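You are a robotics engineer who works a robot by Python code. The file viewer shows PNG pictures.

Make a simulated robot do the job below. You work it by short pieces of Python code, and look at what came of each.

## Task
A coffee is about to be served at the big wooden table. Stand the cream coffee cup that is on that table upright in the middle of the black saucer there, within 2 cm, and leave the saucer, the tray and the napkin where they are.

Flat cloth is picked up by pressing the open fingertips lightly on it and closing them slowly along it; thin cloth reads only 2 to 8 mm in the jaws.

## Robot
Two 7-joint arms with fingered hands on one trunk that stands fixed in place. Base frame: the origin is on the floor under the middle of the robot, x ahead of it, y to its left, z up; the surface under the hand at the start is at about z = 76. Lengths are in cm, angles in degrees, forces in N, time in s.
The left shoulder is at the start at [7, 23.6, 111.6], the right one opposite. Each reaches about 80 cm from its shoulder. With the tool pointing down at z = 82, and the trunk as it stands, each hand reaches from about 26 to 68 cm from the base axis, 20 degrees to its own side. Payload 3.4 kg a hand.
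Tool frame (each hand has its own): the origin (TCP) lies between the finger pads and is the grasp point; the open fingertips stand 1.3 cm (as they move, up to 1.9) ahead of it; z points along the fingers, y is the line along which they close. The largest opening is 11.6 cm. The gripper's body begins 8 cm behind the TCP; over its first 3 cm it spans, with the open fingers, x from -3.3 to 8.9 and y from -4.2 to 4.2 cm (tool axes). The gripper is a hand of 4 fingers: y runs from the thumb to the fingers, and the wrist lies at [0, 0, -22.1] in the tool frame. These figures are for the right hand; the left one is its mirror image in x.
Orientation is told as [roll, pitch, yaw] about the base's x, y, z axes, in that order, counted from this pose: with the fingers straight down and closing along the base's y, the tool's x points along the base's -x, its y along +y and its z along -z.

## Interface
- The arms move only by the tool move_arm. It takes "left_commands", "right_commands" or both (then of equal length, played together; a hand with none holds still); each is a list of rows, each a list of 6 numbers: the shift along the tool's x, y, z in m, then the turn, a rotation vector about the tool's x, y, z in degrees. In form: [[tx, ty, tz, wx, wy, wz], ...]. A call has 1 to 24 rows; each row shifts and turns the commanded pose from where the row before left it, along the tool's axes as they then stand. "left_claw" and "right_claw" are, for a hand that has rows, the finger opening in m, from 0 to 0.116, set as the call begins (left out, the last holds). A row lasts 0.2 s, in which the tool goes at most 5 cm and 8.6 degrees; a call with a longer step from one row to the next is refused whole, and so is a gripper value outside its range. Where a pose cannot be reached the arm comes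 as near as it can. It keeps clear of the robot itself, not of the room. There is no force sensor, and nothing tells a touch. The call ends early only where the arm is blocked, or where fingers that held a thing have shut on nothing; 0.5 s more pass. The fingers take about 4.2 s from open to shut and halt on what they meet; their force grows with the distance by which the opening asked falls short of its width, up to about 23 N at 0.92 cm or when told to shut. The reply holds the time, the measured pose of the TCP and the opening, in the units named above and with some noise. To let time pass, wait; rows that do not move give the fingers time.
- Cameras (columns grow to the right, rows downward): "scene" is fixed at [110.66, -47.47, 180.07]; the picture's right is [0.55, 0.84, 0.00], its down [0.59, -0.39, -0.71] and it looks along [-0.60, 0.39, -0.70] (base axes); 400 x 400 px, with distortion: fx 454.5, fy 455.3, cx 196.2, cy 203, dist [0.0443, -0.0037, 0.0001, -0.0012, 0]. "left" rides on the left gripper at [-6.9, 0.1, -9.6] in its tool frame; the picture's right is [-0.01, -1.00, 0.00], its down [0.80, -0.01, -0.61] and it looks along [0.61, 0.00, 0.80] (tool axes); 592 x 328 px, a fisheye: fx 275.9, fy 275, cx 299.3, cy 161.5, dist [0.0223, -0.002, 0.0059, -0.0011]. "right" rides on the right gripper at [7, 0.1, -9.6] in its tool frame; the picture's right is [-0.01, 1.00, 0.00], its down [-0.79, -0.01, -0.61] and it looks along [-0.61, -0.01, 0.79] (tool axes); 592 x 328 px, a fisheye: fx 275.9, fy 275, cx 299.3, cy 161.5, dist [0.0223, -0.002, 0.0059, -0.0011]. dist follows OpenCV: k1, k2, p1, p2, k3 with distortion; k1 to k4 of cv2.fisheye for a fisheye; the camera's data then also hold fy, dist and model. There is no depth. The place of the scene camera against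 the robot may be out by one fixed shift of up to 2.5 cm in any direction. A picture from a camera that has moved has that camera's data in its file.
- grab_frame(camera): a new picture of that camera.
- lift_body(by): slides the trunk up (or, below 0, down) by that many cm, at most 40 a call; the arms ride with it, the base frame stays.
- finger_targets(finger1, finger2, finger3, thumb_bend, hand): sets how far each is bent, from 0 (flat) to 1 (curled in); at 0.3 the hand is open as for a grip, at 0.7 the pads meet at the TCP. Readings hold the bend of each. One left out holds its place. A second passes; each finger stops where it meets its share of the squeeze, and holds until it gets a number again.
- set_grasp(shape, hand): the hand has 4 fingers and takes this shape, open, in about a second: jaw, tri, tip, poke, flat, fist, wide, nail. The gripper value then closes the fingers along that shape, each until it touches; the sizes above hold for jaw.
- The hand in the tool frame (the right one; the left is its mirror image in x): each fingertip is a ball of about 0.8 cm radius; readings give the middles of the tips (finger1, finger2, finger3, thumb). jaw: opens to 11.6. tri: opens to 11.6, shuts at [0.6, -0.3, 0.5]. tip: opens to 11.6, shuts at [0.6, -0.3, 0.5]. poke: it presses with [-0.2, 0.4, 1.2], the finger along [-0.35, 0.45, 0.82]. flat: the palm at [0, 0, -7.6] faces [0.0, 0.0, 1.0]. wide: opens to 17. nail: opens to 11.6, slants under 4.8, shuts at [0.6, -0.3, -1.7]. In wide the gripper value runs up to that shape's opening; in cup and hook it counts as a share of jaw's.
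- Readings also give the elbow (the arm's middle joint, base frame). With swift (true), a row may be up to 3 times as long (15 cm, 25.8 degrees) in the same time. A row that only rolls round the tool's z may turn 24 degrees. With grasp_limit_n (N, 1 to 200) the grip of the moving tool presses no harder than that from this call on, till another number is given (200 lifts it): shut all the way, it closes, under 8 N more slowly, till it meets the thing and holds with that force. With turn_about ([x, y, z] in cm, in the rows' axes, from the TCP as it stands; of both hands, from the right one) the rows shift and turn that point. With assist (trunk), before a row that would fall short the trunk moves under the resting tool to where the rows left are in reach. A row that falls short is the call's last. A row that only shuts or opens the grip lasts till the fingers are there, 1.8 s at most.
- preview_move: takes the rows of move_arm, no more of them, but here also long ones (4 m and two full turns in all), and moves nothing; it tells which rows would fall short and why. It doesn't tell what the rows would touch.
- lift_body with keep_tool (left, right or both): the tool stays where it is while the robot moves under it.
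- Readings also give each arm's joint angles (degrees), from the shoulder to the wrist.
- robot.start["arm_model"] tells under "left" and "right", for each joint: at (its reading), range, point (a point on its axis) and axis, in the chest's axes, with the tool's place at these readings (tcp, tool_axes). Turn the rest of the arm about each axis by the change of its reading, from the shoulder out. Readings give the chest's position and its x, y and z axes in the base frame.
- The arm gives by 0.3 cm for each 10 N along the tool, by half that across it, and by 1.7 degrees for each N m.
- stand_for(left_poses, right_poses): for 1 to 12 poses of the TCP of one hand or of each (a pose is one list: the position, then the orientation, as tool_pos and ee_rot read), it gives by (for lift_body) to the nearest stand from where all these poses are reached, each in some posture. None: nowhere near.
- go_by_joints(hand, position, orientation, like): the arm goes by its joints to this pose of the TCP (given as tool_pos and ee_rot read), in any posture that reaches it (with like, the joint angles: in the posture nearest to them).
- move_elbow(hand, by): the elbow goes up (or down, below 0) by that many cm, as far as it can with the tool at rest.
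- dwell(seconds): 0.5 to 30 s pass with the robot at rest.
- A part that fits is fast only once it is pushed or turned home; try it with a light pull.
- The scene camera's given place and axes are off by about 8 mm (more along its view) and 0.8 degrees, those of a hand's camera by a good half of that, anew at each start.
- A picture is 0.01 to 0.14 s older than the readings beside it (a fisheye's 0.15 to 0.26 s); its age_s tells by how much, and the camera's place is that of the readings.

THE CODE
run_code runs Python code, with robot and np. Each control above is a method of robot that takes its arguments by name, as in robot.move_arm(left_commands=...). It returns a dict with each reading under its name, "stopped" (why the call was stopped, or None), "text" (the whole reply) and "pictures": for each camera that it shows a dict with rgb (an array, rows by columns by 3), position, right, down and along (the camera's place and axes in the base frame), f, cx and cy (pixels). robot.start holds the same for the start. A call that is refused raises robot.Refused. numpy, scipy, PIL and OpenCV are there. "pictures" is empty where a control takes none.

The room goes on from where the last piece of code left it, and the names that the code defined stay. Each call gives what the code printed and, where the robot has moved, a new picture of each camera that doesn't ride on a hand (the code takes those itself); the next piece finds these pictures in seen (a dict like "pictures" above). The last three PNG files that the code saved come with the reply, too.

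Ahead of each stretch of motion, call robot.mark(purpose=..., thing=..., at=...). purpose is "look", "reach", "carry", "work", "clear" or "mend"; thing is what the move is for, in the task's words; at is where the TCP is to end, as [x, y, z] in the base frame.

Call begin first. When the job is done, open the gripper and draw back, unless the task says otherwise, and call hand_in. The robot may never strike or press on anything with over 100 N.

Request:
begin()

```text
The code runs in /workdir/runs/start0.
t: 0.0
left_tool_pos: [40.46, 43.48, 102.55]
left_ee_rot: [-0.1, 0.1, 0.0]
left_width: 11.59
left_shape: jaw
left_bend: [0.3, 0.3, 0.3, 0.3]
left_fingertips: [[-1.89, 6.56, 0.48], [1.91, 6.57, 0.5], [1.94, -6.57, 0.45], [-1.83, -6.54, 0.5]]
left_joint angles: [75.2, 81.3, -50.0, 102.4, -86.6, 115.2, -68.9]
left_elbow: [13.58, 50.14, 111.86]
right_tool_pos: [54.67, 2.14, 103.91]
right_ee_rot: [-0.1, 0.1, 0.0]
right_width: 11.58
right_shape: jaw
right_bend: [0.3, 0.3, 0.3, 0.3]
right_fingertips: [[1.86, 6.6, 0.54], [-1.93, 6.6, 0.54], [-1.86, -6.63, 0.51], [1.93, -6.61, 0.45]]
right_joint angles: [109.7, -4.7, -96.1, 43.0, -71.0, 99.0, 138.2]
right_elbow: [32.19, -18.3, 120.14]
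trunk travel left (down, up): [-62.3, 31.7]
chest position: [0.36, 0.22, 111.57]
chest axes: [[1.0, -0.0002, -0.0028], [0.0002, 1.0, -0.0018], [0.0028, 0.0018, 1.0]]
at 0 s; pictures: scene
```

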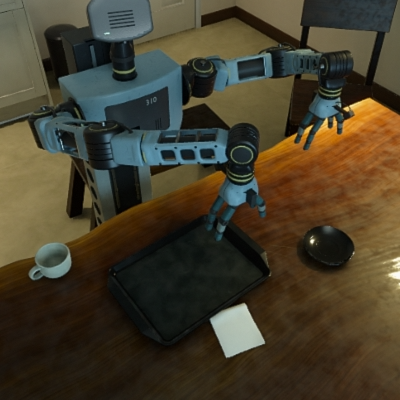

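```python
from PIL import Image
import cv2
print(robot.start.keys())
P={}
for c in ['scene','left','right']:
    r=robot.grab_frame(camera=c)
    p=r['pictures'][c]; P[c]=p
    print(c,{k:v for k,v in p.items() if k!='rgb'})
    im=Image.fromarray(p['rgb']); s=3 if c=='scene' else 2
    im.resize((im.width*s,im.height*s),Image.BICUBIC).save(c+'.png')
print(robot.start['arm_model'])
```

```text
dict_keys(['stopped', 'text', 't', 'left_tool_pos', 'left_ee_rot', 'left_width', 'left_shape', 'left_bend', 'left_fingertips', 'left_joint angles', 'left_elbow', 'right_tool_pos', 'right_ee_rot', 'right_width', 'right_shape', 'right_bend', 'right_fingertips', 'right_joint angles', 'right_elbow', 'trunk travel left (down, up)', 'chest position', 'chest axes', 'pictures', 'arm_model'])
scene {'position': array([110.66, -47.47, 180.07]), 'right': array([0.5487, 0.836 , 0.    ]), 'down': array([ 0.5866, -0.385 , -0.7125]), 'along': array([-0.5957,  0.391 , -0.7017]), 'f': 454.5, 'cx': 196.2, 'cy': 203.0, 'fy': 455.3, 'dist': array([ 0.0443, -0.0037,  0.0001, -0.0012,  0.    ]), 'model': 'radial', 'age_s': 0.08}
left {'position': array([ 47.45,  43.39, 112.12]), 'right': array([ 8.9e-03, -1.0e+00,  8.0e-04]), 'down': array([-0.7941, -0.0065,  0.6078]), 'along': array([-0.6078, -0.0061, -0.7941]), 'f': 275.9, 'cx': 299.3, 'cy': 161.5, 'fy': 275.0, 'dist': array([ 0.0223, -0.002 ,  0.0059, -0.0011]), 'model': 'fisheye', 'age_s': 0.197}
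right {'position': array([ 47.69,   2.33, 113.56]), 'right': array([ 0.0098,  1.    , -0.0013]), 'down': array([ 0.795 , -0.007 ,  0.6067]), 'along': array([ 0.6066, -0.007 , -0.795 ]), 'f': 275.9, 'cx': 299.3, 'cy': 161.5, 'fy': 275.0, 'dist': array([ 0.0223, -0.002 ,  0.0059, -0.0011]), 'model': 'fisheye', 'age_s': 0.168}
{'left': {'at': [75.18, 81.32, -49.95, 102.42, -86.64, 115.18, -68.94], 'range': [[-66.0, 170.0], [-23.0, 147.0], [-147.0, 147.0], [2.0, 144.0], [-164.0, 164.0], [-115.0, 115.0], [-172.0, 172.0]], 'point': [[6.69, 16.72, 0.06], [6.69, 23.41, 0.07], [7.89, 31.52, -0.23], [13.25, 50.12, 0.31], [22.4, 49.65, 4.63], [39.79, 42.91, 13.47], [39.81, 42.93, 7.97]], 'axis': [[0.0, -1.0, -0.0018], [0.2532, -0.0017, 0.9674], [-0.146, -0.9886, 0.0365], [0.4215, -0.0955, -0.9018], [-0.8427, 0.3262, -0.4284], [0.3592, 0.9333, 0.004], [-0.0046, -0.0026, 1.0]], 'slides': [False, False, False, False, False, False, False], 'tcp': [39.89, 42.97, -8.67], 'tool_axes': [[-1.0, -0.0001, -0.0046], [-0.0001, 1.0, 0.0026], [0.0046, 0.0026, -1.0]]}, 'right': {'at': [109.7, -4.72, -96.06, 43.01, -71.0, 99.04, 138.25], 'range': [[-66.0, 170.0], [-23.0, 147.0], [-147.0, 147.0], [2.0, 144.0], [-164.0, 164.0], [-115.0, 115.0], [-172.0, 172.0]], 'point': [[6.69, -17.12, 0.0], [6.69, -23.81, -0.01], [14.38, -23.14, 2.76], [32.21, -18.73, 8.89], [40.52, -13.5, 11.39], [54.08, 1.69, 14.73], [54.11, 1.7, 9.23]], 'axis': [[0.0, -1.0, -0.0018], [0.3397, 0.0017, -0.9405], [0.9374, 0.0818, 0.3386], [-0.3459, 0.1036, 0.9325], [0.6573, 0.736, 0.1621], [-0.7456, 0.6663, -0.0016], [0.0045, 0.0027, -1.0]], 'slides': [False, False, False, False, False, False, False], 'tcp': [54.18, 1.75, -7.41], 'tool_axes': [[-1.0, 0.0006, -0.0045], [0.0005, 1.0, 0.0027], [0.0045, 0.0027, -1.0]]}}
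at 0 s; pictures: scene.png, left.png, right.png
```

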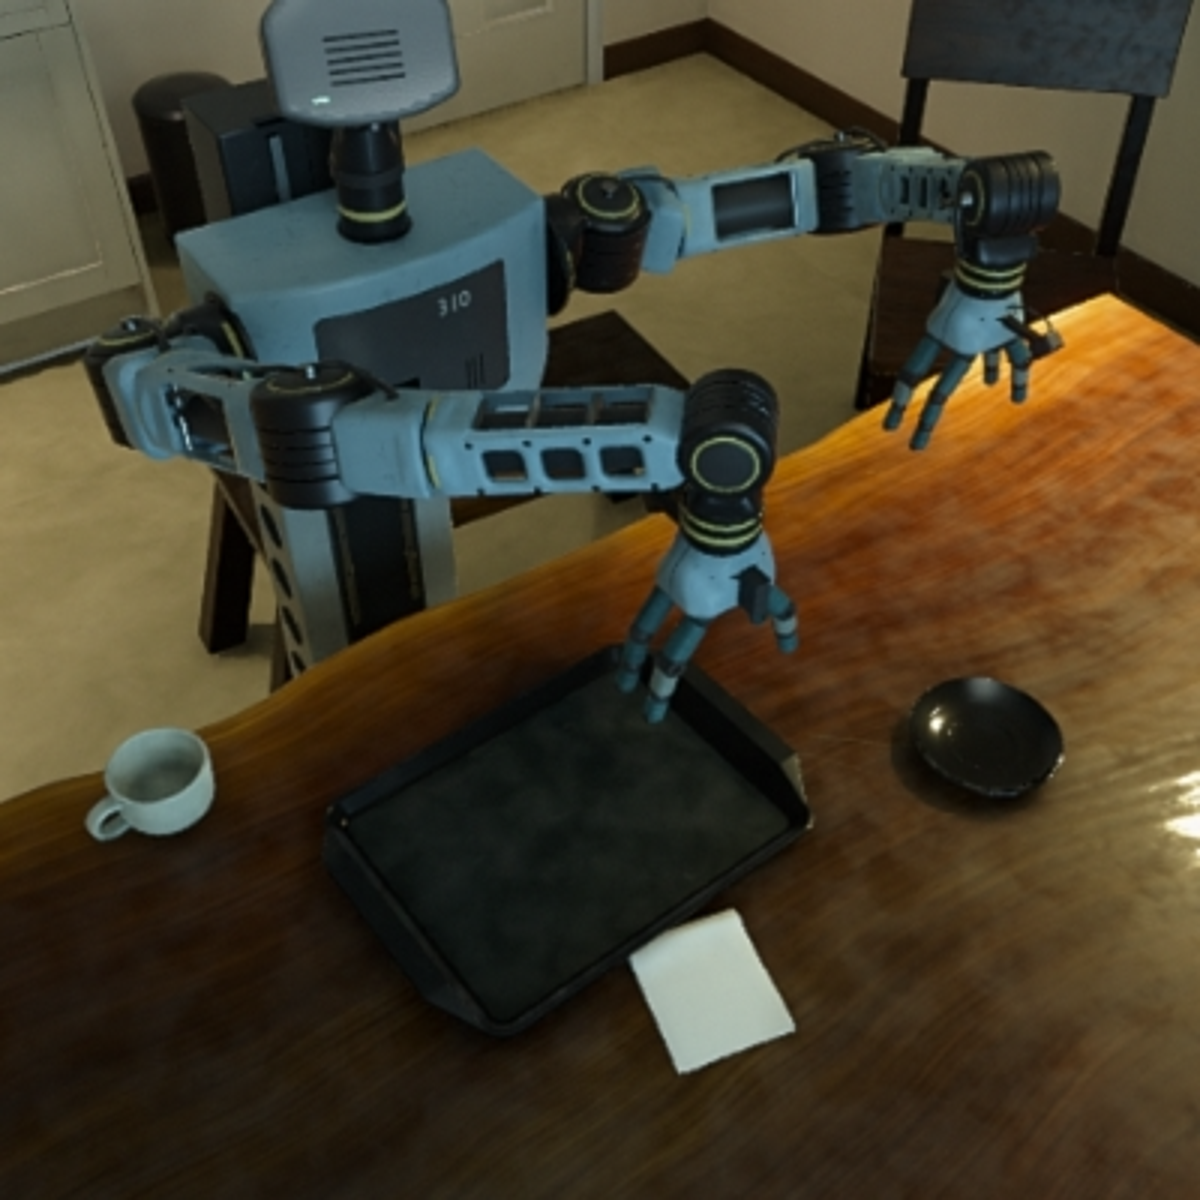

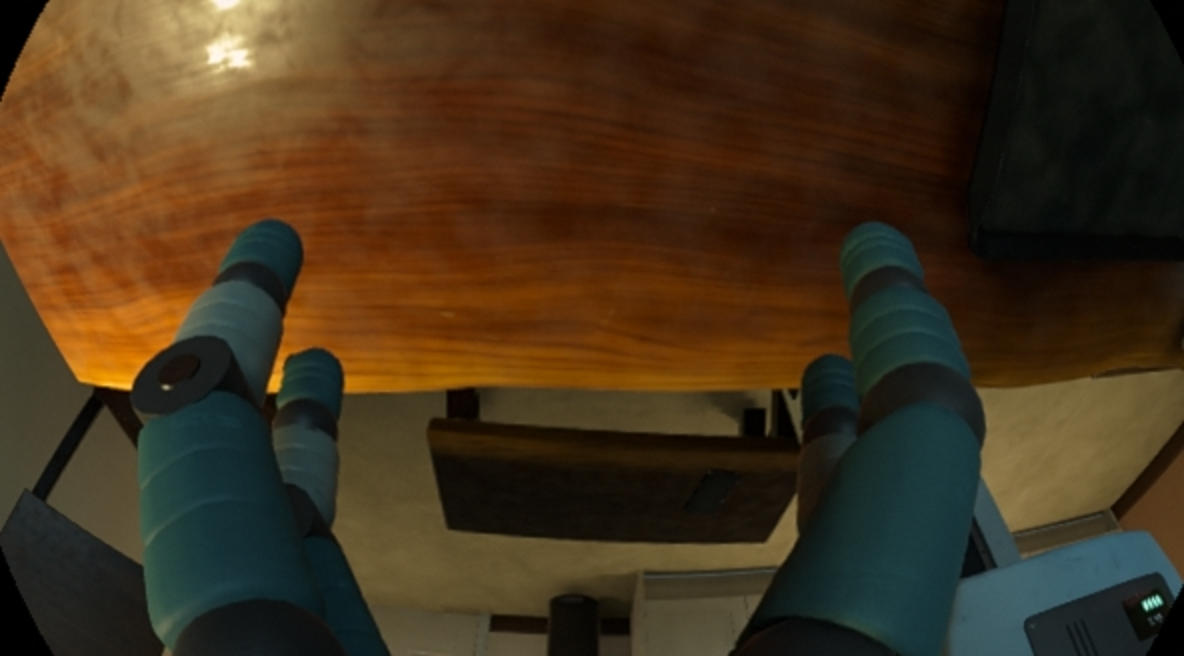

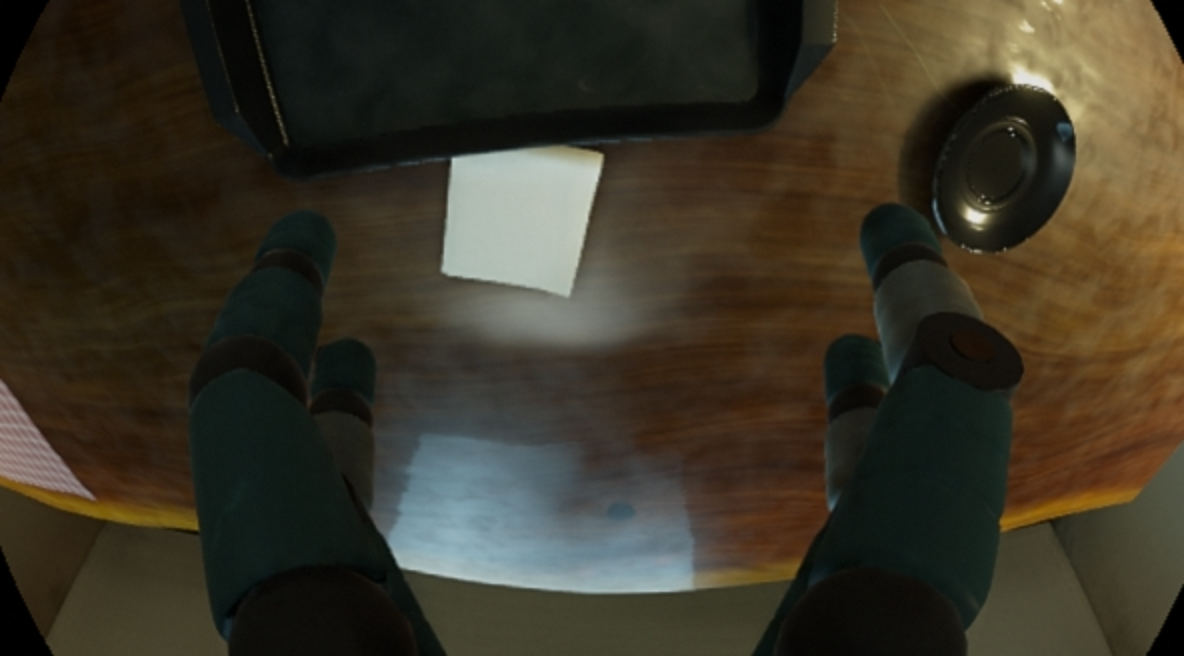

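```python
def ray(p,uv):
    uv=np.array(uv,float).reshape(-1,1,2)
    K=np.array([[p['f'],0,p['cx']],[0,p['fy'],p['cy']],[0,0,1]])
    if p['model']=='fisheye': n=cv2.fisheye.undistortPoints(uv,K,np.array(p['dist'],float))
    else: n=cv2.undistortPoints(uv,K,np.array(p['dist'],float))
    n=n.reshape(-1,2)
    d=n[:,:1]*p['right']+n[:,1:]*p['down']+p['along']
    return d/np.linalg.norm(d,axis=1,keepdims=True)
def proj(p,X):
    X=np.array(X,float).reshape(-1,3)-p['position']
    C=np.stack([X@p['right'],X@p['down'],X@p['along']],1)
    K=np.array([[p['f'],0,p['cx']],[0,p['fy'],p['cy']],[0,0,1]])
    if p['model']=='fisheye': u,_=cv2.fisheye.projectPoints(C.reshape(-1,1,3),np.zeros(3),np.zeros(3),K,np.array(p['dist'],float))
    else: u,_=cv2.projectPoints(C.reshape(-1,1,3),np.zeros(3),np.zeros(3),K,np.array(p['dist'],float))
    return u.reshape(-1,2)
def onz(p,uv,z):
    d=ray(p,uv); t=(z-p['position'][2])/d[:,2]
    return p['position']+d*t[:,None]
def tri(obs):
    A=np.zeros((3,3));b=np.zeros(3);L=[]
    for p,uv in obs:
        d=ray(p,uv)[0];M=np.eye(3)-np.outer(d,d);A+=M;b+=M@p['position'];L.append((M,p['position']))
    X=np.linalg.solve(A,b)
    return X,[np.linalg.norm(M@(X-o)) for M,o in L]
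def avg(c,n=8):
    ims=[]
    for i in range(n):
        p=robot.grab_frame(camera=c)['pictures'][c]; ims.append(p['rgb'].astype(float))
    p=dict(p); p['rgb']=np.mean(ims,0).round().astype(np.uint8); return p
def crop(p,box,s,name,g=1.0,pts=None):
    a=(255*(p['rgb']/255.)**g).astype(np.uint8)
    im=np.array(Image.fromarray(a).crop(box).resize(((box[2]-box[0])*s,(box[3]-box[1])*s),Image.BICUBIC))
    if pts is not None:
        for q in pts:
            cv2.circle(im,(int(round((q[0]-box[0]+.5)*s)),int(round((q[1]-box[1]+.5)*s))),1,(255,0,0),-1)
    Image.fromarray(im).save(name)
np.set_printoptions(precision=2,suppress=True)
S0=avg('scene');R0=avg('right');L0=avg('left')
crop(S0,(15,225,95,295),12,'a.png',.7)
crop(S0,(290,210,370,280),12,'b.png',.55)
crop(R0,(440,25,560,140),8,'c.png',.6)
for s,r in [((736/3,909/3),(604/2,153/2)),((795/3,1029/3),(570/2,297/2)),((680/3,1074/3),(441/2,272/2))]:
    s=np.array(s)-.5;r=np.array(r)-.5
    print(tri([(S0,s),(R0,r)]),onz(S0,s,76),onz(R0,r,76))
print(tri([(S0,(986/3-.5,736/3-.5)),(R0,(1003/2-.5,168/2-.5))]))
print(onz(S0,(157/3-.5,767/3-.5),83))
```

```text
(array([60.9 ,  1.78, 75.2 ]), [np.float64(0.7941090227589087), np.float64(0.7941090227589103)]) [[60.97  0.66 76.  ]] [[61.04  2.46 76.  ]]
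(array([73.04, -1.28, 75.85]), [np.float64(0.9893797606754733), np.float64(0.9893797606754543)]) [[72.76 -2.31 76.  ]] [[73.51 -0.42 76.  ]]
(array([ 70.84, -11.76,  75.33]), [np.float64(0.6942911453281382), np.float64(0.6942911453281339)]) [[ 70.72 -12.57  76.  ]] [[ 70.85 -10.97  76.  ]]
(array([59.36, 33.05, 78.08]), [np.float64(0.8153320386295394), np.float64(0.8153320386295302)])
[[ 23.6  -37.15  83.  ]]
at 0 s; pictures: a.png, b.png, c.png
```

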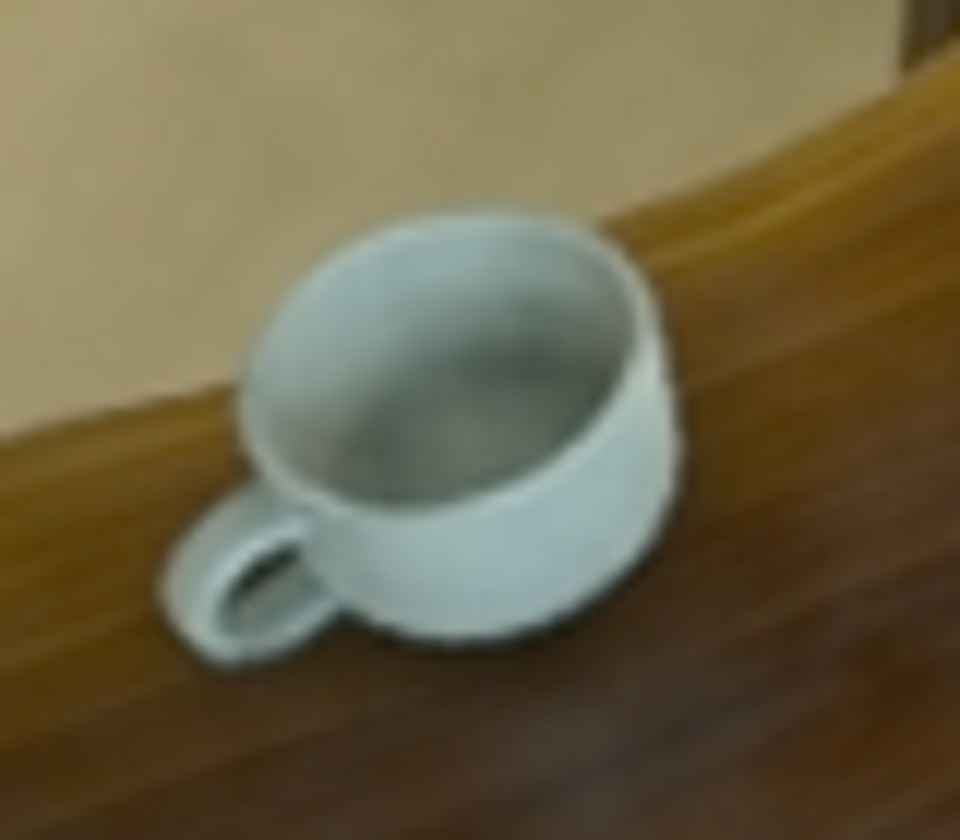

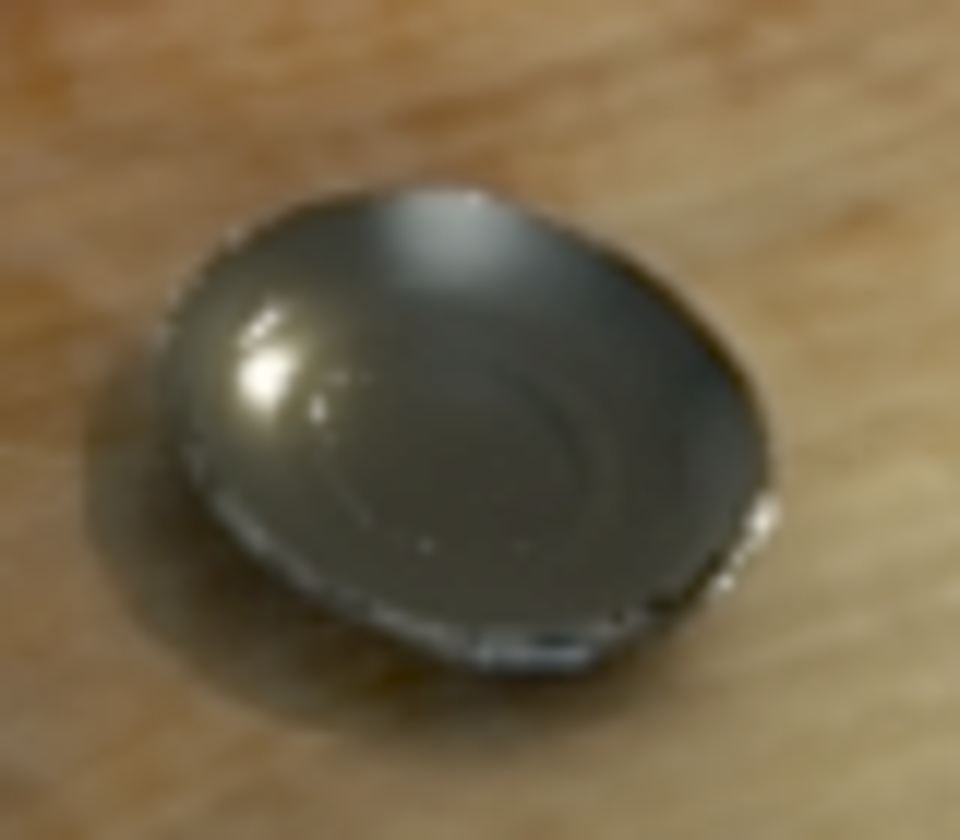

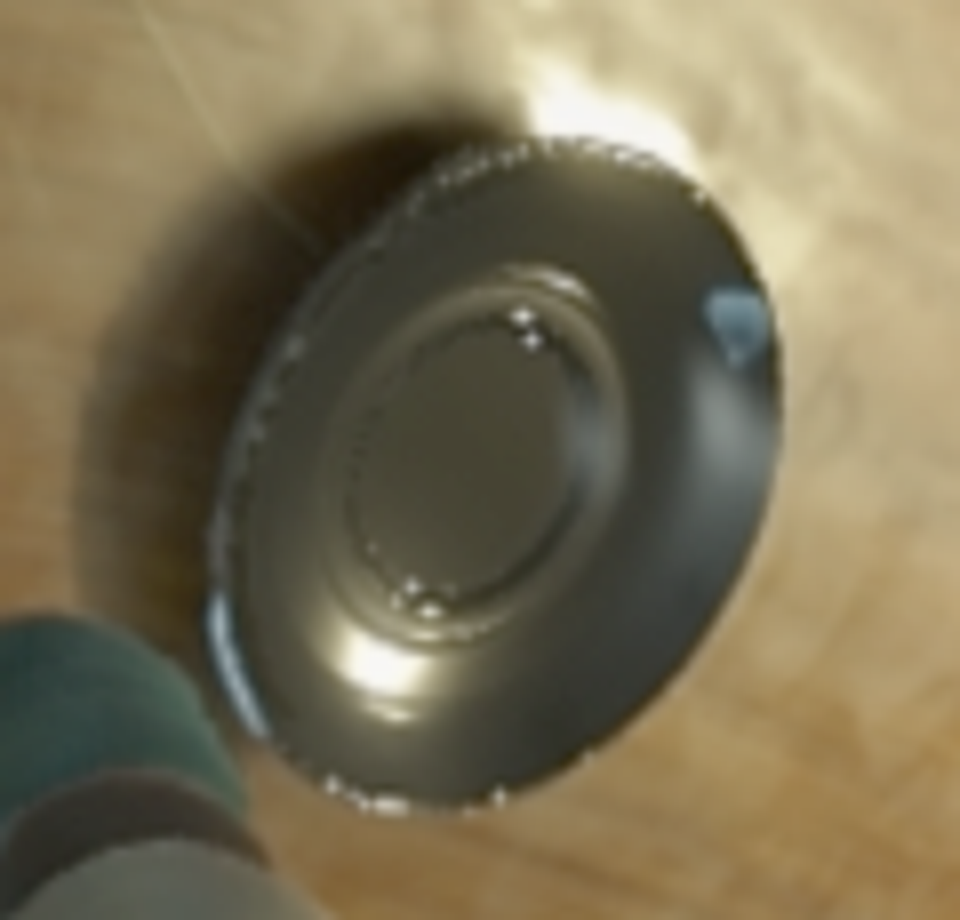

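```python
from scipy.optimize import least_squares
from scipy.spatial.transform import Rotation as Ro, Slerp
def cp(pts,box,s): return np.array(pts,float)/s+np.array(box[:2])-.5
def circ(X):
    A=np.c_[2*X[:,:2],np.ones(len(X))];b=(X[:,:2]**2).sum(1);s=np.linalg.lstsq(A,b,rcond=None)[0]
    r=np.sqrt(s[2]+s[0]**2+s[1]**2);return s[:2],round(r,2),round(np.std(np.linalg.norm(X[:,:2]-s[:2],axis=1)),3)
cupS=cp([(240,405),(262,335),(320,265),(400,220),(490,207),(580,222),(635,270),(650,330),(625,405),(560,468),(480,508),(400,520),(320,508),(262,465)],(15,225),12)
sauS=cp([(158,365),(180,290),(240,230),(330,193),(430,187),(530,210),(630,255),(720,335),(768,430),(772,510),(725,590),(640,645),(540,670),(440,655),(330,608),(240,545),(178,455)],(290,210),12)
sauR=cp([(570,138),(660,158),(730,225),(775,320),(783,420),(760,540),(700,655),(610,750),(510,800),(420,812),(330,790),(250,730),(210,630),(215,510),(255,390),(320,275),(410,190),(490,148)],(440,25),8)
for z in [77,78,79]:
    print(z,circ(onz(S0,sauS,z)),circ(onz(R0,sauR,z)))
for z in [81,82,83,84]: print(z,circ(onz(S0,cupS,z)))
print('handle',onz(S0,cp([(280,495),(215,550),(185,600)],(15,225),12),81))
AM=robot.start['arm_model']
def fk(h,q,all=False):
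    m=AM[h];R=np.eye(3);t=np.zeros(3);pts=[]
    for i in range(7):
        p=np.array(m['point'][i]);a=np.array(m['axis'][i]);a=a/np.linalg.norm(a)
        pts.append(R@p+t)
        Ri=Ro.from_rotvec(a*np.radians(q[i]-m['at'][i])).as_matrix()
        t=R@(p-Ri@p)+t;R=R@Ri
    pos=R@np.array(m['tcp'])+t;ax=R@np.array(m['tool_axes']).T
    return (pos,ax,np.array(pts)) if all else (pos,ax)
for j4 in [2,6,10,14,20,25,30,35,40,50]:
    q=np.array(AM['right']['at']);q[3]=j4;p,a,pts=fk('right',q,True);print(j4,np.linalg.norm(pts[5]-pts[1]).round(2))
R00=np.diag([-1.,1,-1])
def rpy(R): return Ro.from_matrix(R@R00.T).as_euler('xyz',degrees=True)
def Rm(e): return Ro.from_euler('xyz',e,degrees=True).as_matrix()@R00
for tilt in [0,30,45,55,60,65,70,80]:
    a=robot.stand_for(right_poses=[[59.3,33.7,81,0,-tilt,47.5]])
    b=robot.stand_for(left_poses=[[24,-36,80,0,-tilt,-100]])
    print(tilt,a.get('by'),b.get('by'))
print(a)
```

```text
77 (array([58.97, 33.04]), np.float64(7.49), np.float64(0.128)) (array([60.29, 36.05]), np.float64(7.79), np.float64(0.082))
78 (array([59.47, 32.26]), np.float64(7.42), np.float64(0.126)) (array([59.95, 35.13]), np.float64(7.58), np.float64(0.079))
79 (array([59.97, 31.48]), np.float64(7.35), np.float64(0.125)) (array([59.6, 34.2]), np.float64(7.37), np.float64(0.077))
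81 (array([ 21.54, -36.86]), np.float64(4.6), np.float64(0.051))
82 (array([ 22.44, -36.96]), np.float64(4.55), np.float64(0.051))
83 (array([ 23.34, -37.07]), np.float64(4.5), np.float64(0.05))
84 (array([ 24.24, -37.18]), np.float64(4.46), np.float64(0.05))
handle [[ 23.24 -41.38  81.  ]
 [ 23.94 -43.1   81.  ]
 [ 24.92 -44.1   81.  ]]
2 57.79
6 57.92
10 57.98
14 57.97
20 57.82
25 57.58
30 57.22
35 56.76
40 56.19
50 54.73
0 None None
30 None None
45 None None
55 None -10.0
60 None -10.0
65 None -10.0
70 None -10.0
80 None -20.0
{'stopped': None, 'text': 'by: None', 'by': None, 'pictures': {}}
at 0 s; pictures: scene
```

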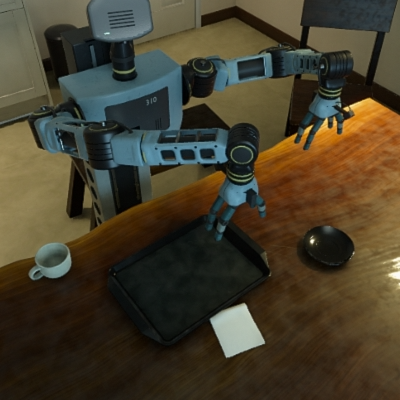

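```python
st=robot.start
def tips(r,h): return np.array(r[h+'_tool_pos'])+np.array(r[h+'_fingertips'])@Rm(r[h+'_ee_rot']).T
tr=tips(st,'right');tl=tips(st,'left')
print(proj(S0,tr),proj(S0,tl))
crop(S0,(195,175,275,250),12,'a.png',.55,proj(S0,tr))
crop(S0,(280,90,360,160),12,'b.png',.55,proj(S0,tl))
crop(S0,(95,200,285,370),6,'c.png',.45)
```

```text
[[259.07 199.2 ]
 [269.15 208.51]
 [223.73 230.99]
 [214.22 220.52]] [[346.74 127.53]
 [337.19 121.33]
 [304.14 135.7 ]
 [313.43 142.5 ]]
at 0 s; pictures: a.png, b.png, c.png
```

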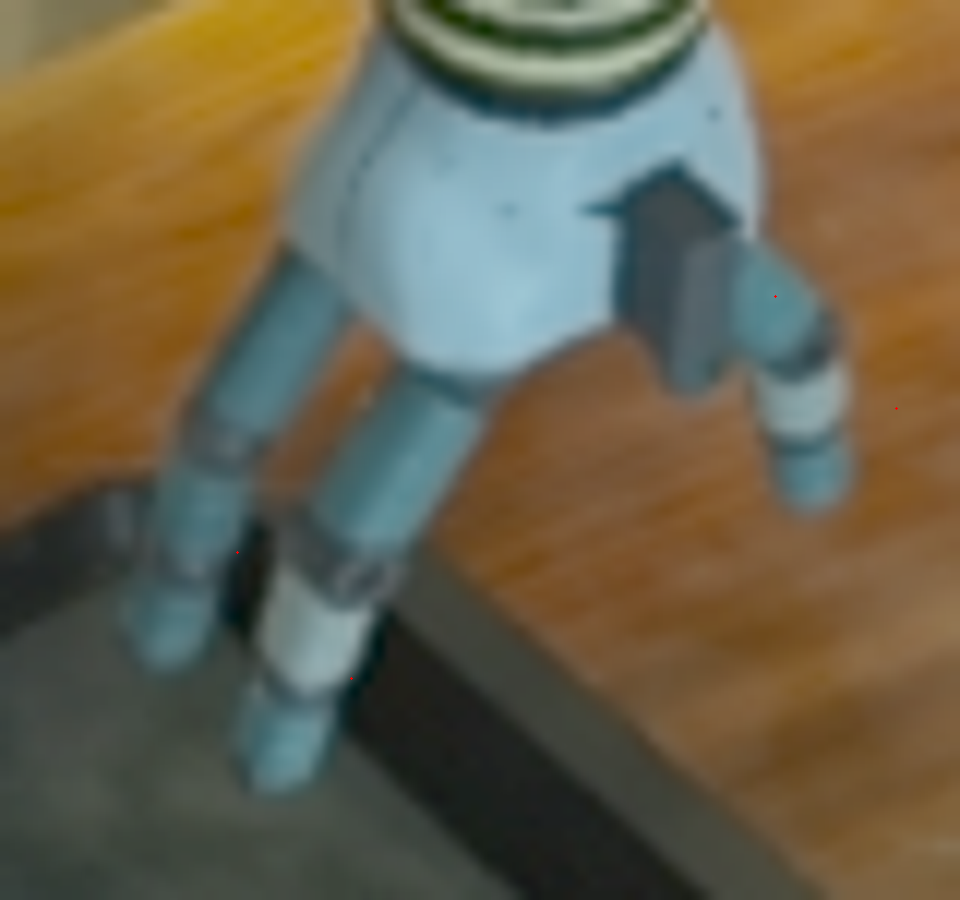

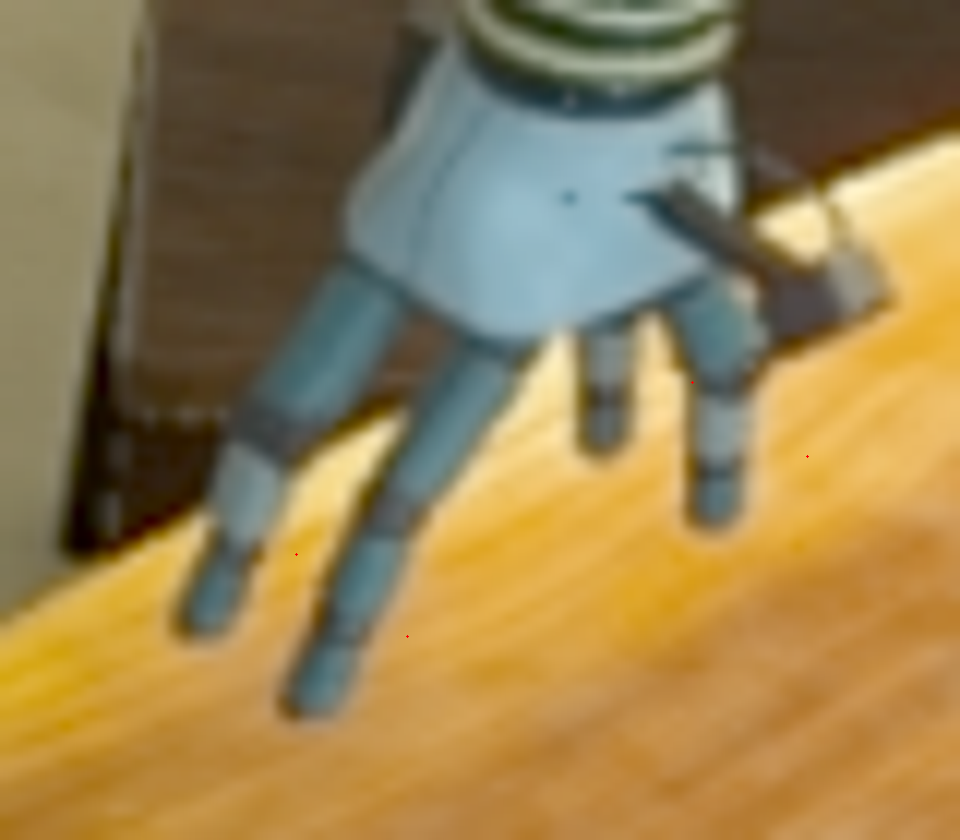

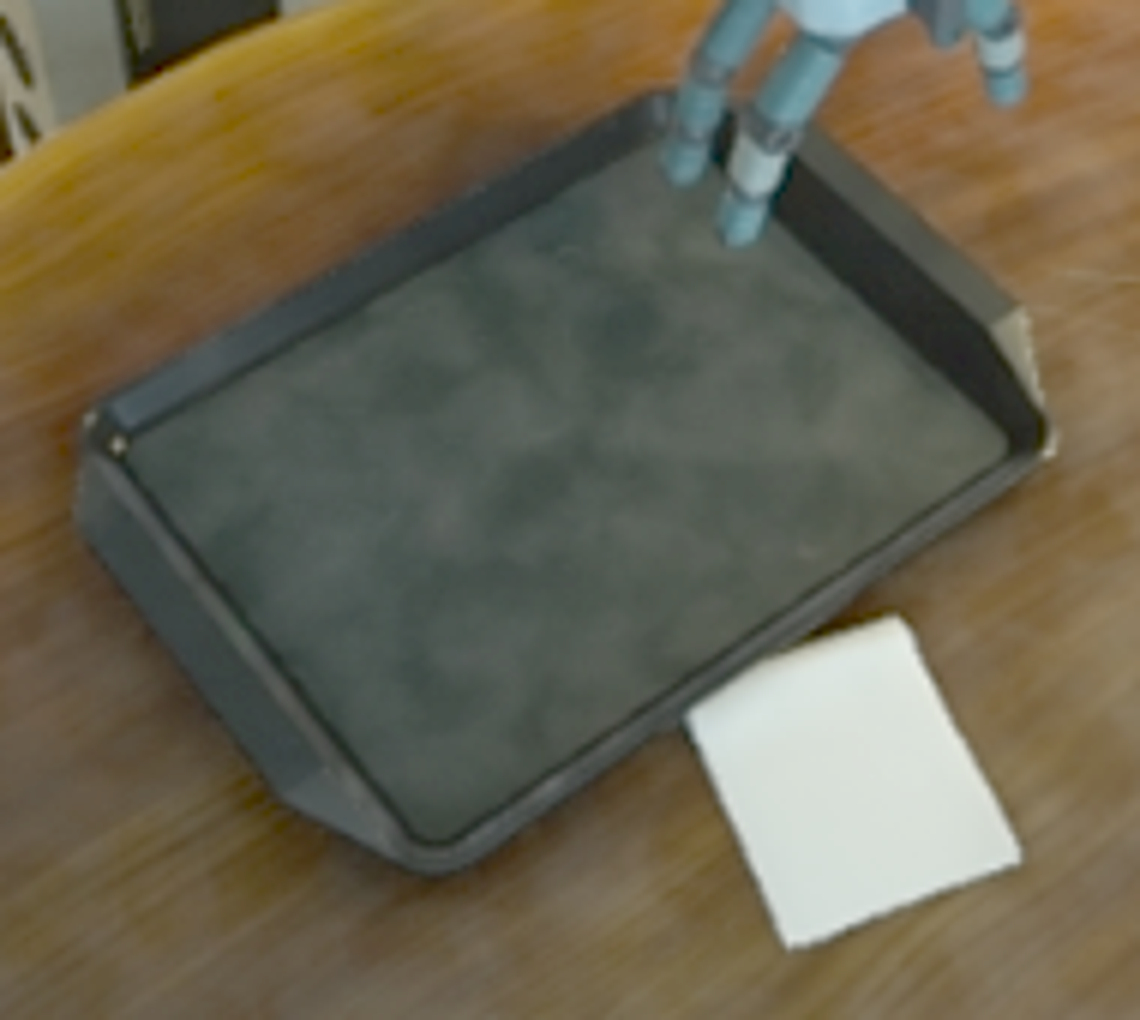

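```python
def ball(p,c,r=.8,n=24):
    d=c-p['position'];d/=np.linalg.norm(d);u=np.cross(d,[0.3,.2,1]);u/=np.linalg.norm(u);v=np.cross(d,u)
    a=np.linspace(0,2*np.pi,n,endpoint=False)[:,None]
    return proj(p,c+r*(np.cos(a)*u+np.sin(a)*v))
crop(L0,(0,0,592,328),3,'d.png',.5,np.vstack([ball(L0,c) for c in tl]))
crop(R0,(0,0,592,328),3,'e.png',.5,np.vstack([ball(R0,c) for c in tr]))
```

```text
at 0 s; pictures: d.png, e.png
```

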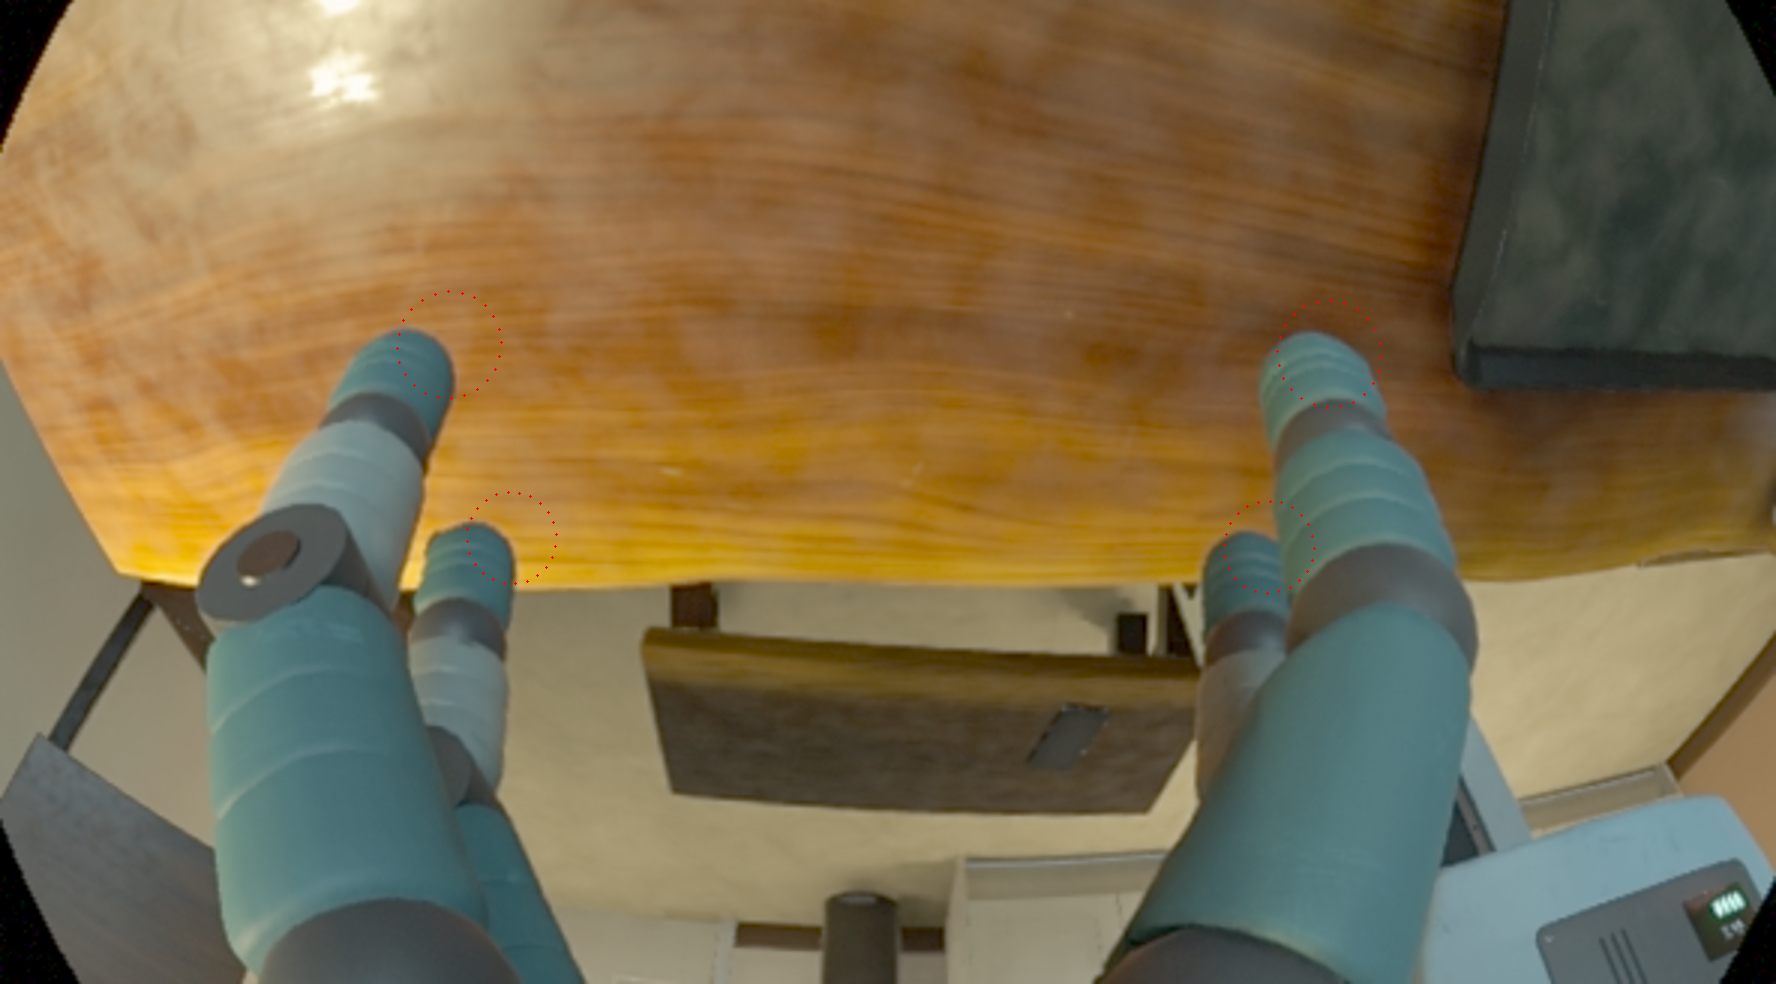

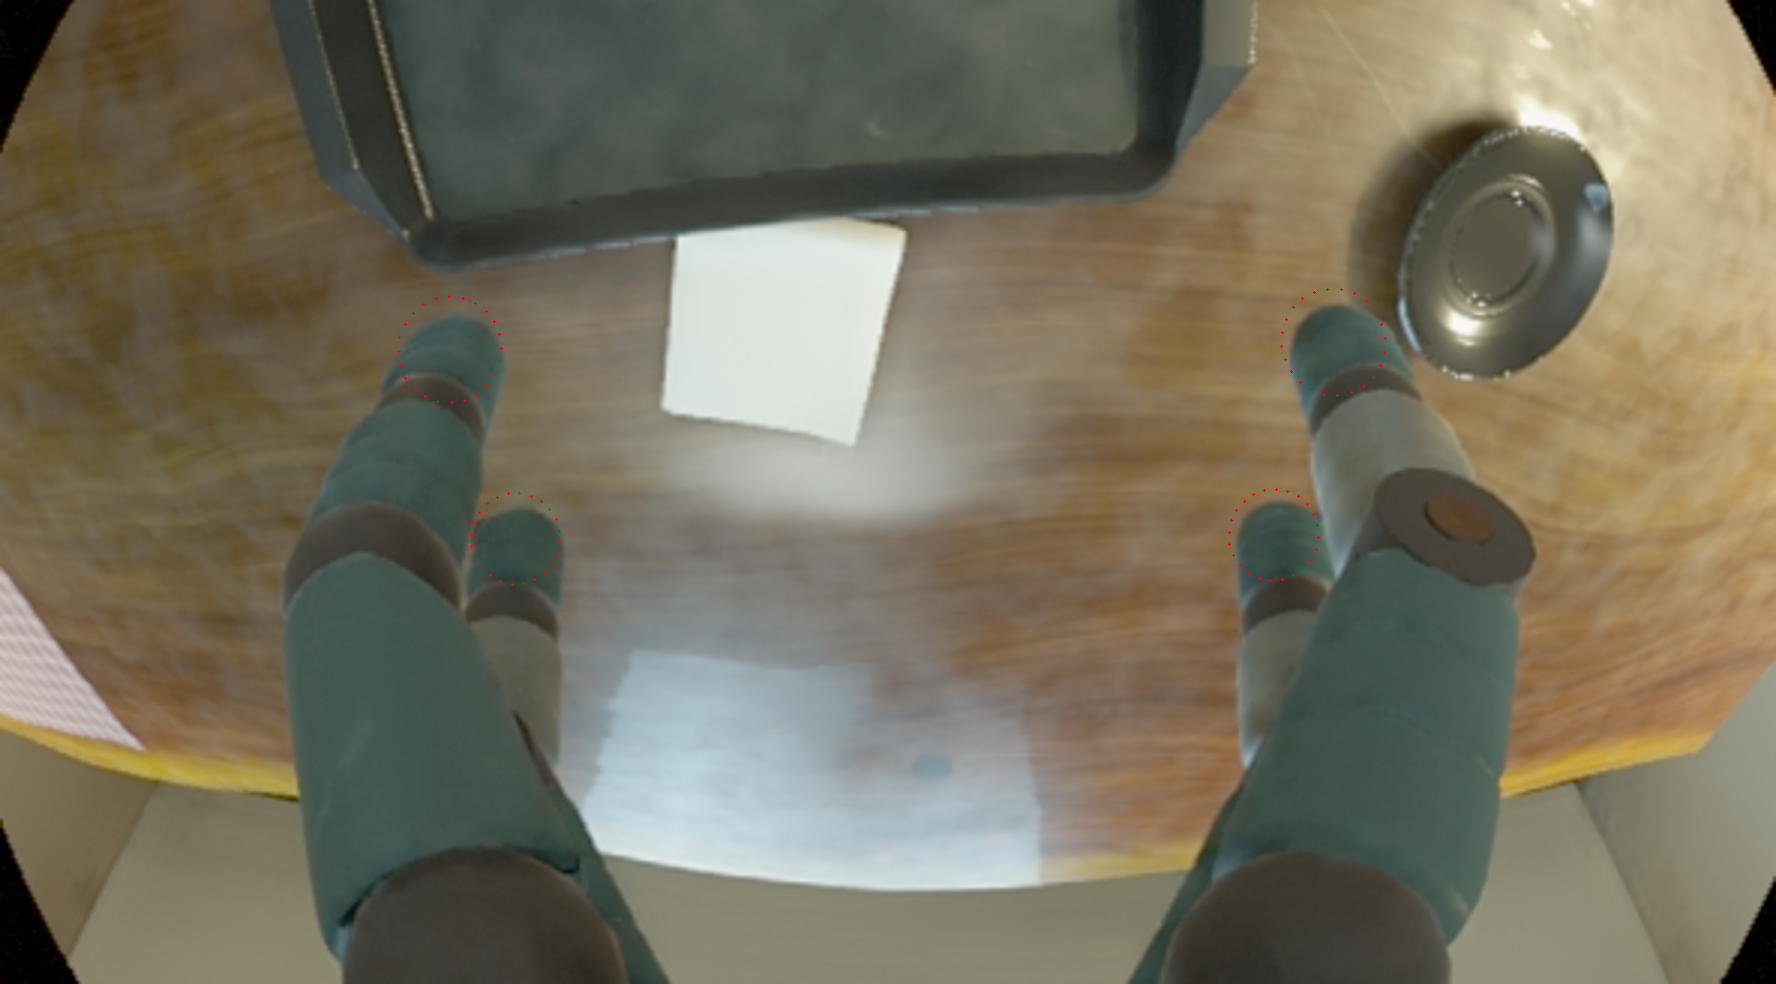

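```python
def adj(p,x):
    # x: shift (cm) in camera axes, rotation (deg) in camera axes
    B=np.stack([p['right'],p['down'],p['along']],1)
    B2=B@Ro.from_rotvec(np.radians(x[3:6])).as_matrix()
    q=dict(p);q['position']=p['position']+B@x[:3];q['right'],q['down'],q['along']=B2.T;return q
oS_r=cp([(812,478),(280,755),(165,630)],(195,175),12); oS_l=cp([(712,500),(602,432),(203,610),(312,688)],(280,90),12)
oL=cp([(403,381),(470,567),(1247,578),(1311,386)],(0,0),3); oR=cp([(1341,358),(1281,546),(520,552),(452,368)],(0,0),3)
napS=cp([(903,614),(1022,858),(790,951)],(95,200),6); napR=cp([(907,229),(854,446),(661,409)],(0,0),3)
trS=cp([(1026,308),(280,797),(1008,448),(435,845)],(95,200),6); trR=cp([(1254,66),(325,183),(1135,148),(440,220)],(0,0),3)
def res(x):
    S=adj(S0,x[:6]);L=adj(L0,x[6:12]);R=adj(R0,x[12:18]);zt=x[18];sx,sy,sz,sr=x[19:23]
    r=[x[:3]/1.5,x[3:6]/.5,x[6:9]/.3,x[9:12]/.3,x[12:15]/.3,x[15:18]/.3,[(zt-76.2)/.5]]
    r+=[(proj(S,tr[1:])-oS_r).ravel()/.6,(proj(S,tl)-oS_l).ravel()/.6,(proj(L,tl)-oL).ravel()/2,(proj(R,tr)-oR).ravel()/2]
    r+=[(proj(S,onz(R,napR,zt))-napS).ravel()/.5]
    for p,u,s in [(S,sauS,.2),(R,sauR,.12)]: r+=[(np.linalg.norm(onz(p,u,sz)[:,:2]-[sx,sy],axis=1)-sr)/s]
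    return np.concatenate(r)
so=least_squares(res,np.r_[np.zeros(18),76,59.5,34,78.5,7.4]);X0=so.x
print(X0[:6],X0[6:12],X0[12:18],X0[18:],so.cost)
cS,cL,cR=X0[:6],X0[6:12],X0[12:18]
S=adj(S0,cS);R=adj(R0,cR)
for a,b in zip(trS,trR): print('tray',tri([(S,a),(R,b)]))
print('tray outline',onz(S,cp([(85,415),(75,520),(280,797),(430,878),(1055,450),(1026,308),(660,90)],(95,200),6),79.5))
for z in [81,82,83,84]: print(z,circ(onz(S,cupS,z)))
print('edge',onz(S,np.array([(0,803),(100,772),(210,725),(350,645),(520,575),(780,460),(1110,295)])/3,76))
# cup silhouette
sil=cp([(662,350),(680,420),(678,480),(650,545),(590,605),(520,637),(460,645),(400,635),(350,610)],(15,225),12)
for zr in [82,83]:
    c,r0,_=circ(onz(S,cupS,zr))
    print(zr,[(d,np.linalg.norm(onz(S,sil[2:],zr-d)[:,:2]-c,axis=1).min().round(2)) for d in [2,3,4,5,6,7]])
```

```text
[ 0.59 -2.09 -1.04 -0.28  0.46  0.67] [ 0.52 -0.5   0.36  0.08  0.16  0.01] [-0.05 -0.25  0.05 -0.04 -0.18 -0.05] [76.29 59.74 34.67 78.02  7.51] 21.284111415262377
tray (array([51.77, 17.04, 78.86]), [np.float64(0.07176205174845555), np.float64(0.07176205174844293)])
tray (array([ 54.79, -25.58,  79.44]), [np.float64(0.21967331720465544), np.float64(0.2196733172046588)])
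tray (array([56.4 , 12.61, 76.31]), [np.float64(0.15393814403635261), np.float64(0.1539381440363417)])
tray (array([ 58.61, -20.92,  76.71]), [np.float64(0.12728714848809725), np.float64(0.12728714848810682)])
tray outline [[ 32.36 -23.67  79.5 ]
 [ 37.4  -26.64  79.5 ]
 [ 54.62 -25.7   79.5 ]
 [ 61.2  -22.44  79.5 ]
 [ 59.3   12.39  79.5 ]
 [ 52.13  16.73  79.5 ]
 [ 30.27  10.41  79.5 ]]
81 (array([ 19.93, -35.  ]), np.float64(4.68), np.float64(0.047))
82 (array([ 20.82, -35.11]), np.float64(4.63), np.float64(0.046))
83 (array([ 21.72, -35.22]), np.float64(4.59), np.float64(0.046))
84 (array([ 22.61, -35.34]), np.float64(4.54), np.float64(0.045))
edge [[ 11.74 -48.41  76.  ]
 [ 13.47 -39.27  76.  ]
 [ 13.87 -28.04  76.  ]
 [ 11.78 -11.21  76.  ]
 [ 12.78   9.71  76.  ]
 [ 13.36  47.35  76.  ]
 [ 11.04 109.79  76.  ]]
82 [(2, np.float64(5.72)), (3, np.float64(5.16)), (4, np.float64(4.69)), (5, np.float64(4.32)), (6, np.float64(3.72)), (7, np.float64(2.93))]
83 [(2, np.float64(5.65)), (3, np.float64(5.09)), (4, np.float64(4.62)), (5, np.float64(4.27)), (6, np.float64(3.63)), (7, np.float64(2.85))]
at 0 s; pictures: none, as the robot has not moved
```

```python
CH=np.array(st['chest position']);CA=np.array(st['chest axes']).T
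rng=np.array(AM['left']['range'])
def fkb(h,q,dz=0):
    p,a,pts=fk(h,q,True);o=CH+[0,0,dz]
    return o+CA@p,CA@a,o+pts@CA.T
def ik(pos,R,dz,q0,h='left',wq=0.0,j2=None):
    def f(q):
        p,a,pts=fkb(h,q,dz)
        r=[p-pos,np.degrees(Ro.from_matrix(a@R.T).as_rotvec())*.5,wq*(q-q0)]
        if j2 is not None:r.append([(q[1]-j2)*.003])
        return np.concatenate(r)
    s=least_squares(f,np.clip(q0,rng[:,0]+.01,rng[:,1]-.01),bounds=(rng[:,0],rng[:,1]))
    return s.x,np.linalg.norm(s.fun[:6])
for tilt in [45,50,55,60,65]:
  for yaw in [-90,-100,-110]:
    for dz in [-5,-10,-15]:
        pos=np.array([21.7,-35,80.4])
        q,e=ik(pos,Rm([0,-tilt,yaw]),dz,np.array([70,-15,-90,70,-80,30,-80.]),j2=20)
        pts=fkb('left',q,dz)[2]
        if e<.5:print(tilt,yaw,dz,q.round(0),round(e,2),pts[3].round(0),pts[5].round(0))
    print('   stand',robot.stand_for(left_poses=[[*pos,0,-tilt,yaw]])['by'])
```

```text
45 -90 -5 [  54.  -22.  -90.   85. -136.   56.  -73.] 0.0 [27. 11. 92.] [ 22. -19.  96.]
45 -90 -10 [  69.  -23.  -90.   88. -127.   55.  -66.] 0.27 [30. 10. 93.] [ 22. -19.  96.]
   stand None
45 -100 -5 [  59.  -22.  -90.   81. -121.   52.  -89.] 0.0 [28. 11. 94.] [ 24. -20.  96.]
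45 -100 -10 [  72.  -23.  -90.   84. -112.   50.  -83.] 0.0 [30. 10. 94.] [ 24. -20.  96.]
45 -100 -15 [  88.  -23.  -90.   85. -100.   46.  -79.] 0.11 [31. 10. 96.] [ 24. -19.  96.]
   stand None
45 -110 -5 [  62.  -23.  -90.   75. -106.   50. -107.] 0.11 [28. 10. 95.] [ 27. -20.  96.]
45 -110 -10 [  74.  -23.  -90.   79.  -97.   49. -102.] 0.24 [30. 10. 95.] [ 27. -20.  96.]
45 -110 -15 [  88.  -23.  -90.   80.  -85.   46. -100.] 0.32 [31. 10. 96.] [ 27. -20.  96.]
   stand None
50 -90 -5 [  51.  -19.  -90.   87. -141.   52.  -74.] 0.0 [26. 12. 91.] [ 22. -18.  95.]
50 -90 -10 [  65.  -21.  -90.   91. -133.   52.  -65.] 0.0 [29. 11. 91.] [ 22. -18.  95.]
50 -90 -15 [  82.  -22.  -90.   92. -121.   48.  -58.] 0.0 [31. 11. 93.] [ 22. -18.  95.]
   stand -10.0
50 -100 -5 [  56.  -19.  -90.   83. -124.   47.  -90.] 0.0 [28. 12. 93.] [ 25. -18.  95.]
50 -100 -10 [  68.  -20.  -90.   87. -116.   46.  -83.] 0.0 [30. 12. 93.] [ 25. -18.  95.]
50 -100 -15 [  84.  -20.  -90.   88. -106.   43.  -78.] 0.0 [32. 11. 94.] [ 25. -18.  95.]
   stand -10.0
50 -110 -5 [  60.  -20.  -90.   77. -105.   45. -110.] 0.0 [28. 11. 94.] [ 28. -19.  95.]
50 -110 -10 [  71.  -21.  -90.   80.  -98.   44. -104.] 0.0 [30. 11. 94.] [ 28. -19.  95.]
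50 -110 -15 [  85.  -21.  -90.   82.  -87.   42. -101.] 0.0 [31. 11. 94.] [ 28. -19.  95.]
   stand -10.0
55 -90 -5 [  47.  -16.  -90.   89. -145.   47.  -74.] 0.0 [26. 13. 89.] [ 22. -17.  93.]
55 -90 -10 [  60.  -18.  -90.   93. -139.   49.  -66.] 0.0 [29. 12. 89.] [ 22. -17.  93.]
55 -90 -15 [  77.  -19.  -90.   95. -129.   46.  -56.] 0.0 [31. 12. 91.] [ 22. -17.  93.]
   stand -10.0
55 -100 -5 [  53.  -16.  -90.   85. -125.   42.  -91.] 0.0 [27. 13. 91.] [ 25. -17.  93.]
55 -100 -10 [  65.  -17.  -90.   89. -120.   42.  -83.] 0.0 [30. 13. 91.] [ 25. -17.  93.]
55 -100 -15 [  79.  -18.  -90.   91. -111.   39.  -77.] 0.0 [32. 13. 92.] [ 25. -17.  93.]
   stand -10.0
55 -110 -5 [  57.  -18.  -90.   78. -104.   41. -113.] 0.0 [28. 13. 93.] [ 28. -18.  93.]
55 -110 -10 [  68.  -18.  -90.   82.  -98.   40. -106.] 0.0 [30. 12. 92.] [ 28. -18.  93.]
55 -110 -15 [  81.  -18.  -90.   84.  -89.   38. -102.] 0.0 [32. 12. 92.] [ 28. -18.  93.]
   stand -10.0
60 -90 -5 [  44.  -14.  -90.   91. -148.   42.  -75.] 0.0 [25. 14. 88.] [ 22. -16.  91.]
60 -90 -10 [  55.  -15.  -90.   95. -144.   44.  -66.] 0.0 [28. 14. 87.] [ 22. -16.  91.]
60 -90 -15 [  71.  -17.  -90.   98. -137.   44.  -56.] 0.0 [31. 13. 88.] [ 22. -16.  91.]
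   stand 0.0
60 -100 -5 [  50.  -14.  -90.   86. -126.   36.  -94.] 0.0 [27. 14. 90.] [ 25. -16.  91.]
60 -100 -10 [  61.  -15.  -90.   90. -123.   37.  -85.] 0.0 [29. 14. 89.] [ 25. -16.  91.]
60 -100 -15 [  74.  -15.  -90.   93. -117.   36.  -77.] 0.0 [32. 14. 90.] [ 25. -16.  91.]
   stand -10.0
60 -110 -5 [  55.  -16.  -90.   79. -101.   36. -118.] 0.0 [28. 14. 92.] [ 28. -17.  91.]
60 -110 -10 [  65.  -16.  -90.   83.  -98.   36. -110.] 0.0 [30. 13. 91.] [ 28. -17.  91.]
60 -110 -15 [  76.  -16.  -90.   86.  -91.   34. -105.] 0.0 [32. 13. 91.] [ 28. -17.  91.]
   stand -10.0
65 -90 -5 [  41.  -12.  -90.   91. -151.   36.  -76.] 0.0 [24. 15. 87.] [ 22. -15.  90.]
65 -90 -10 [  51.  -13.  -90.   96. -149.   40.  -67.] 0.0 [27. 15. 85.] [ 22. -15.  90.]
65 -90 -15 [  65.  -14.  -90.   99. -144.   41.  -56.] 0.0 [30. 14. 86.] [ 22. -15.  90.]
   stand 0.0
65 -100 -5 [  47.  -12.  -90.   86. -125.   31.  -98.] 0.0 [26. 15. 89.] [ 25. -15.  90.]
65 -100 -10 [  57.  -12.  -90.   91. -125.   33.  -87.] 0.0 [29. 15. 87.] [ 25. -15.  90.]
65 -100 -15 [  69.  -13.  -90.   95. -121.   32.  -77.] 0.0 [31. 15. 87.] [ 25. -15.  90.]
   stand -10.0
65 -110 -5 [  52.  -14.  -90.   79.  -96.   32. -126.] 0.0 [27. 14. 91.] [ 29. -16.  90.]
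65 -110 -10 [  61.  -14.  -90.   84.  -95.   31. -116.] 0.0 [30. 14. 89.] [ 29. -16.  90.]
65 -110 -15 [  72.  -14.  -90.   87.  -91.   30. -108.] 0.0 [32. 14. 89.] [ 29. -16.  90.]
   stand -10.0
at 0 s; pictures: scene
```

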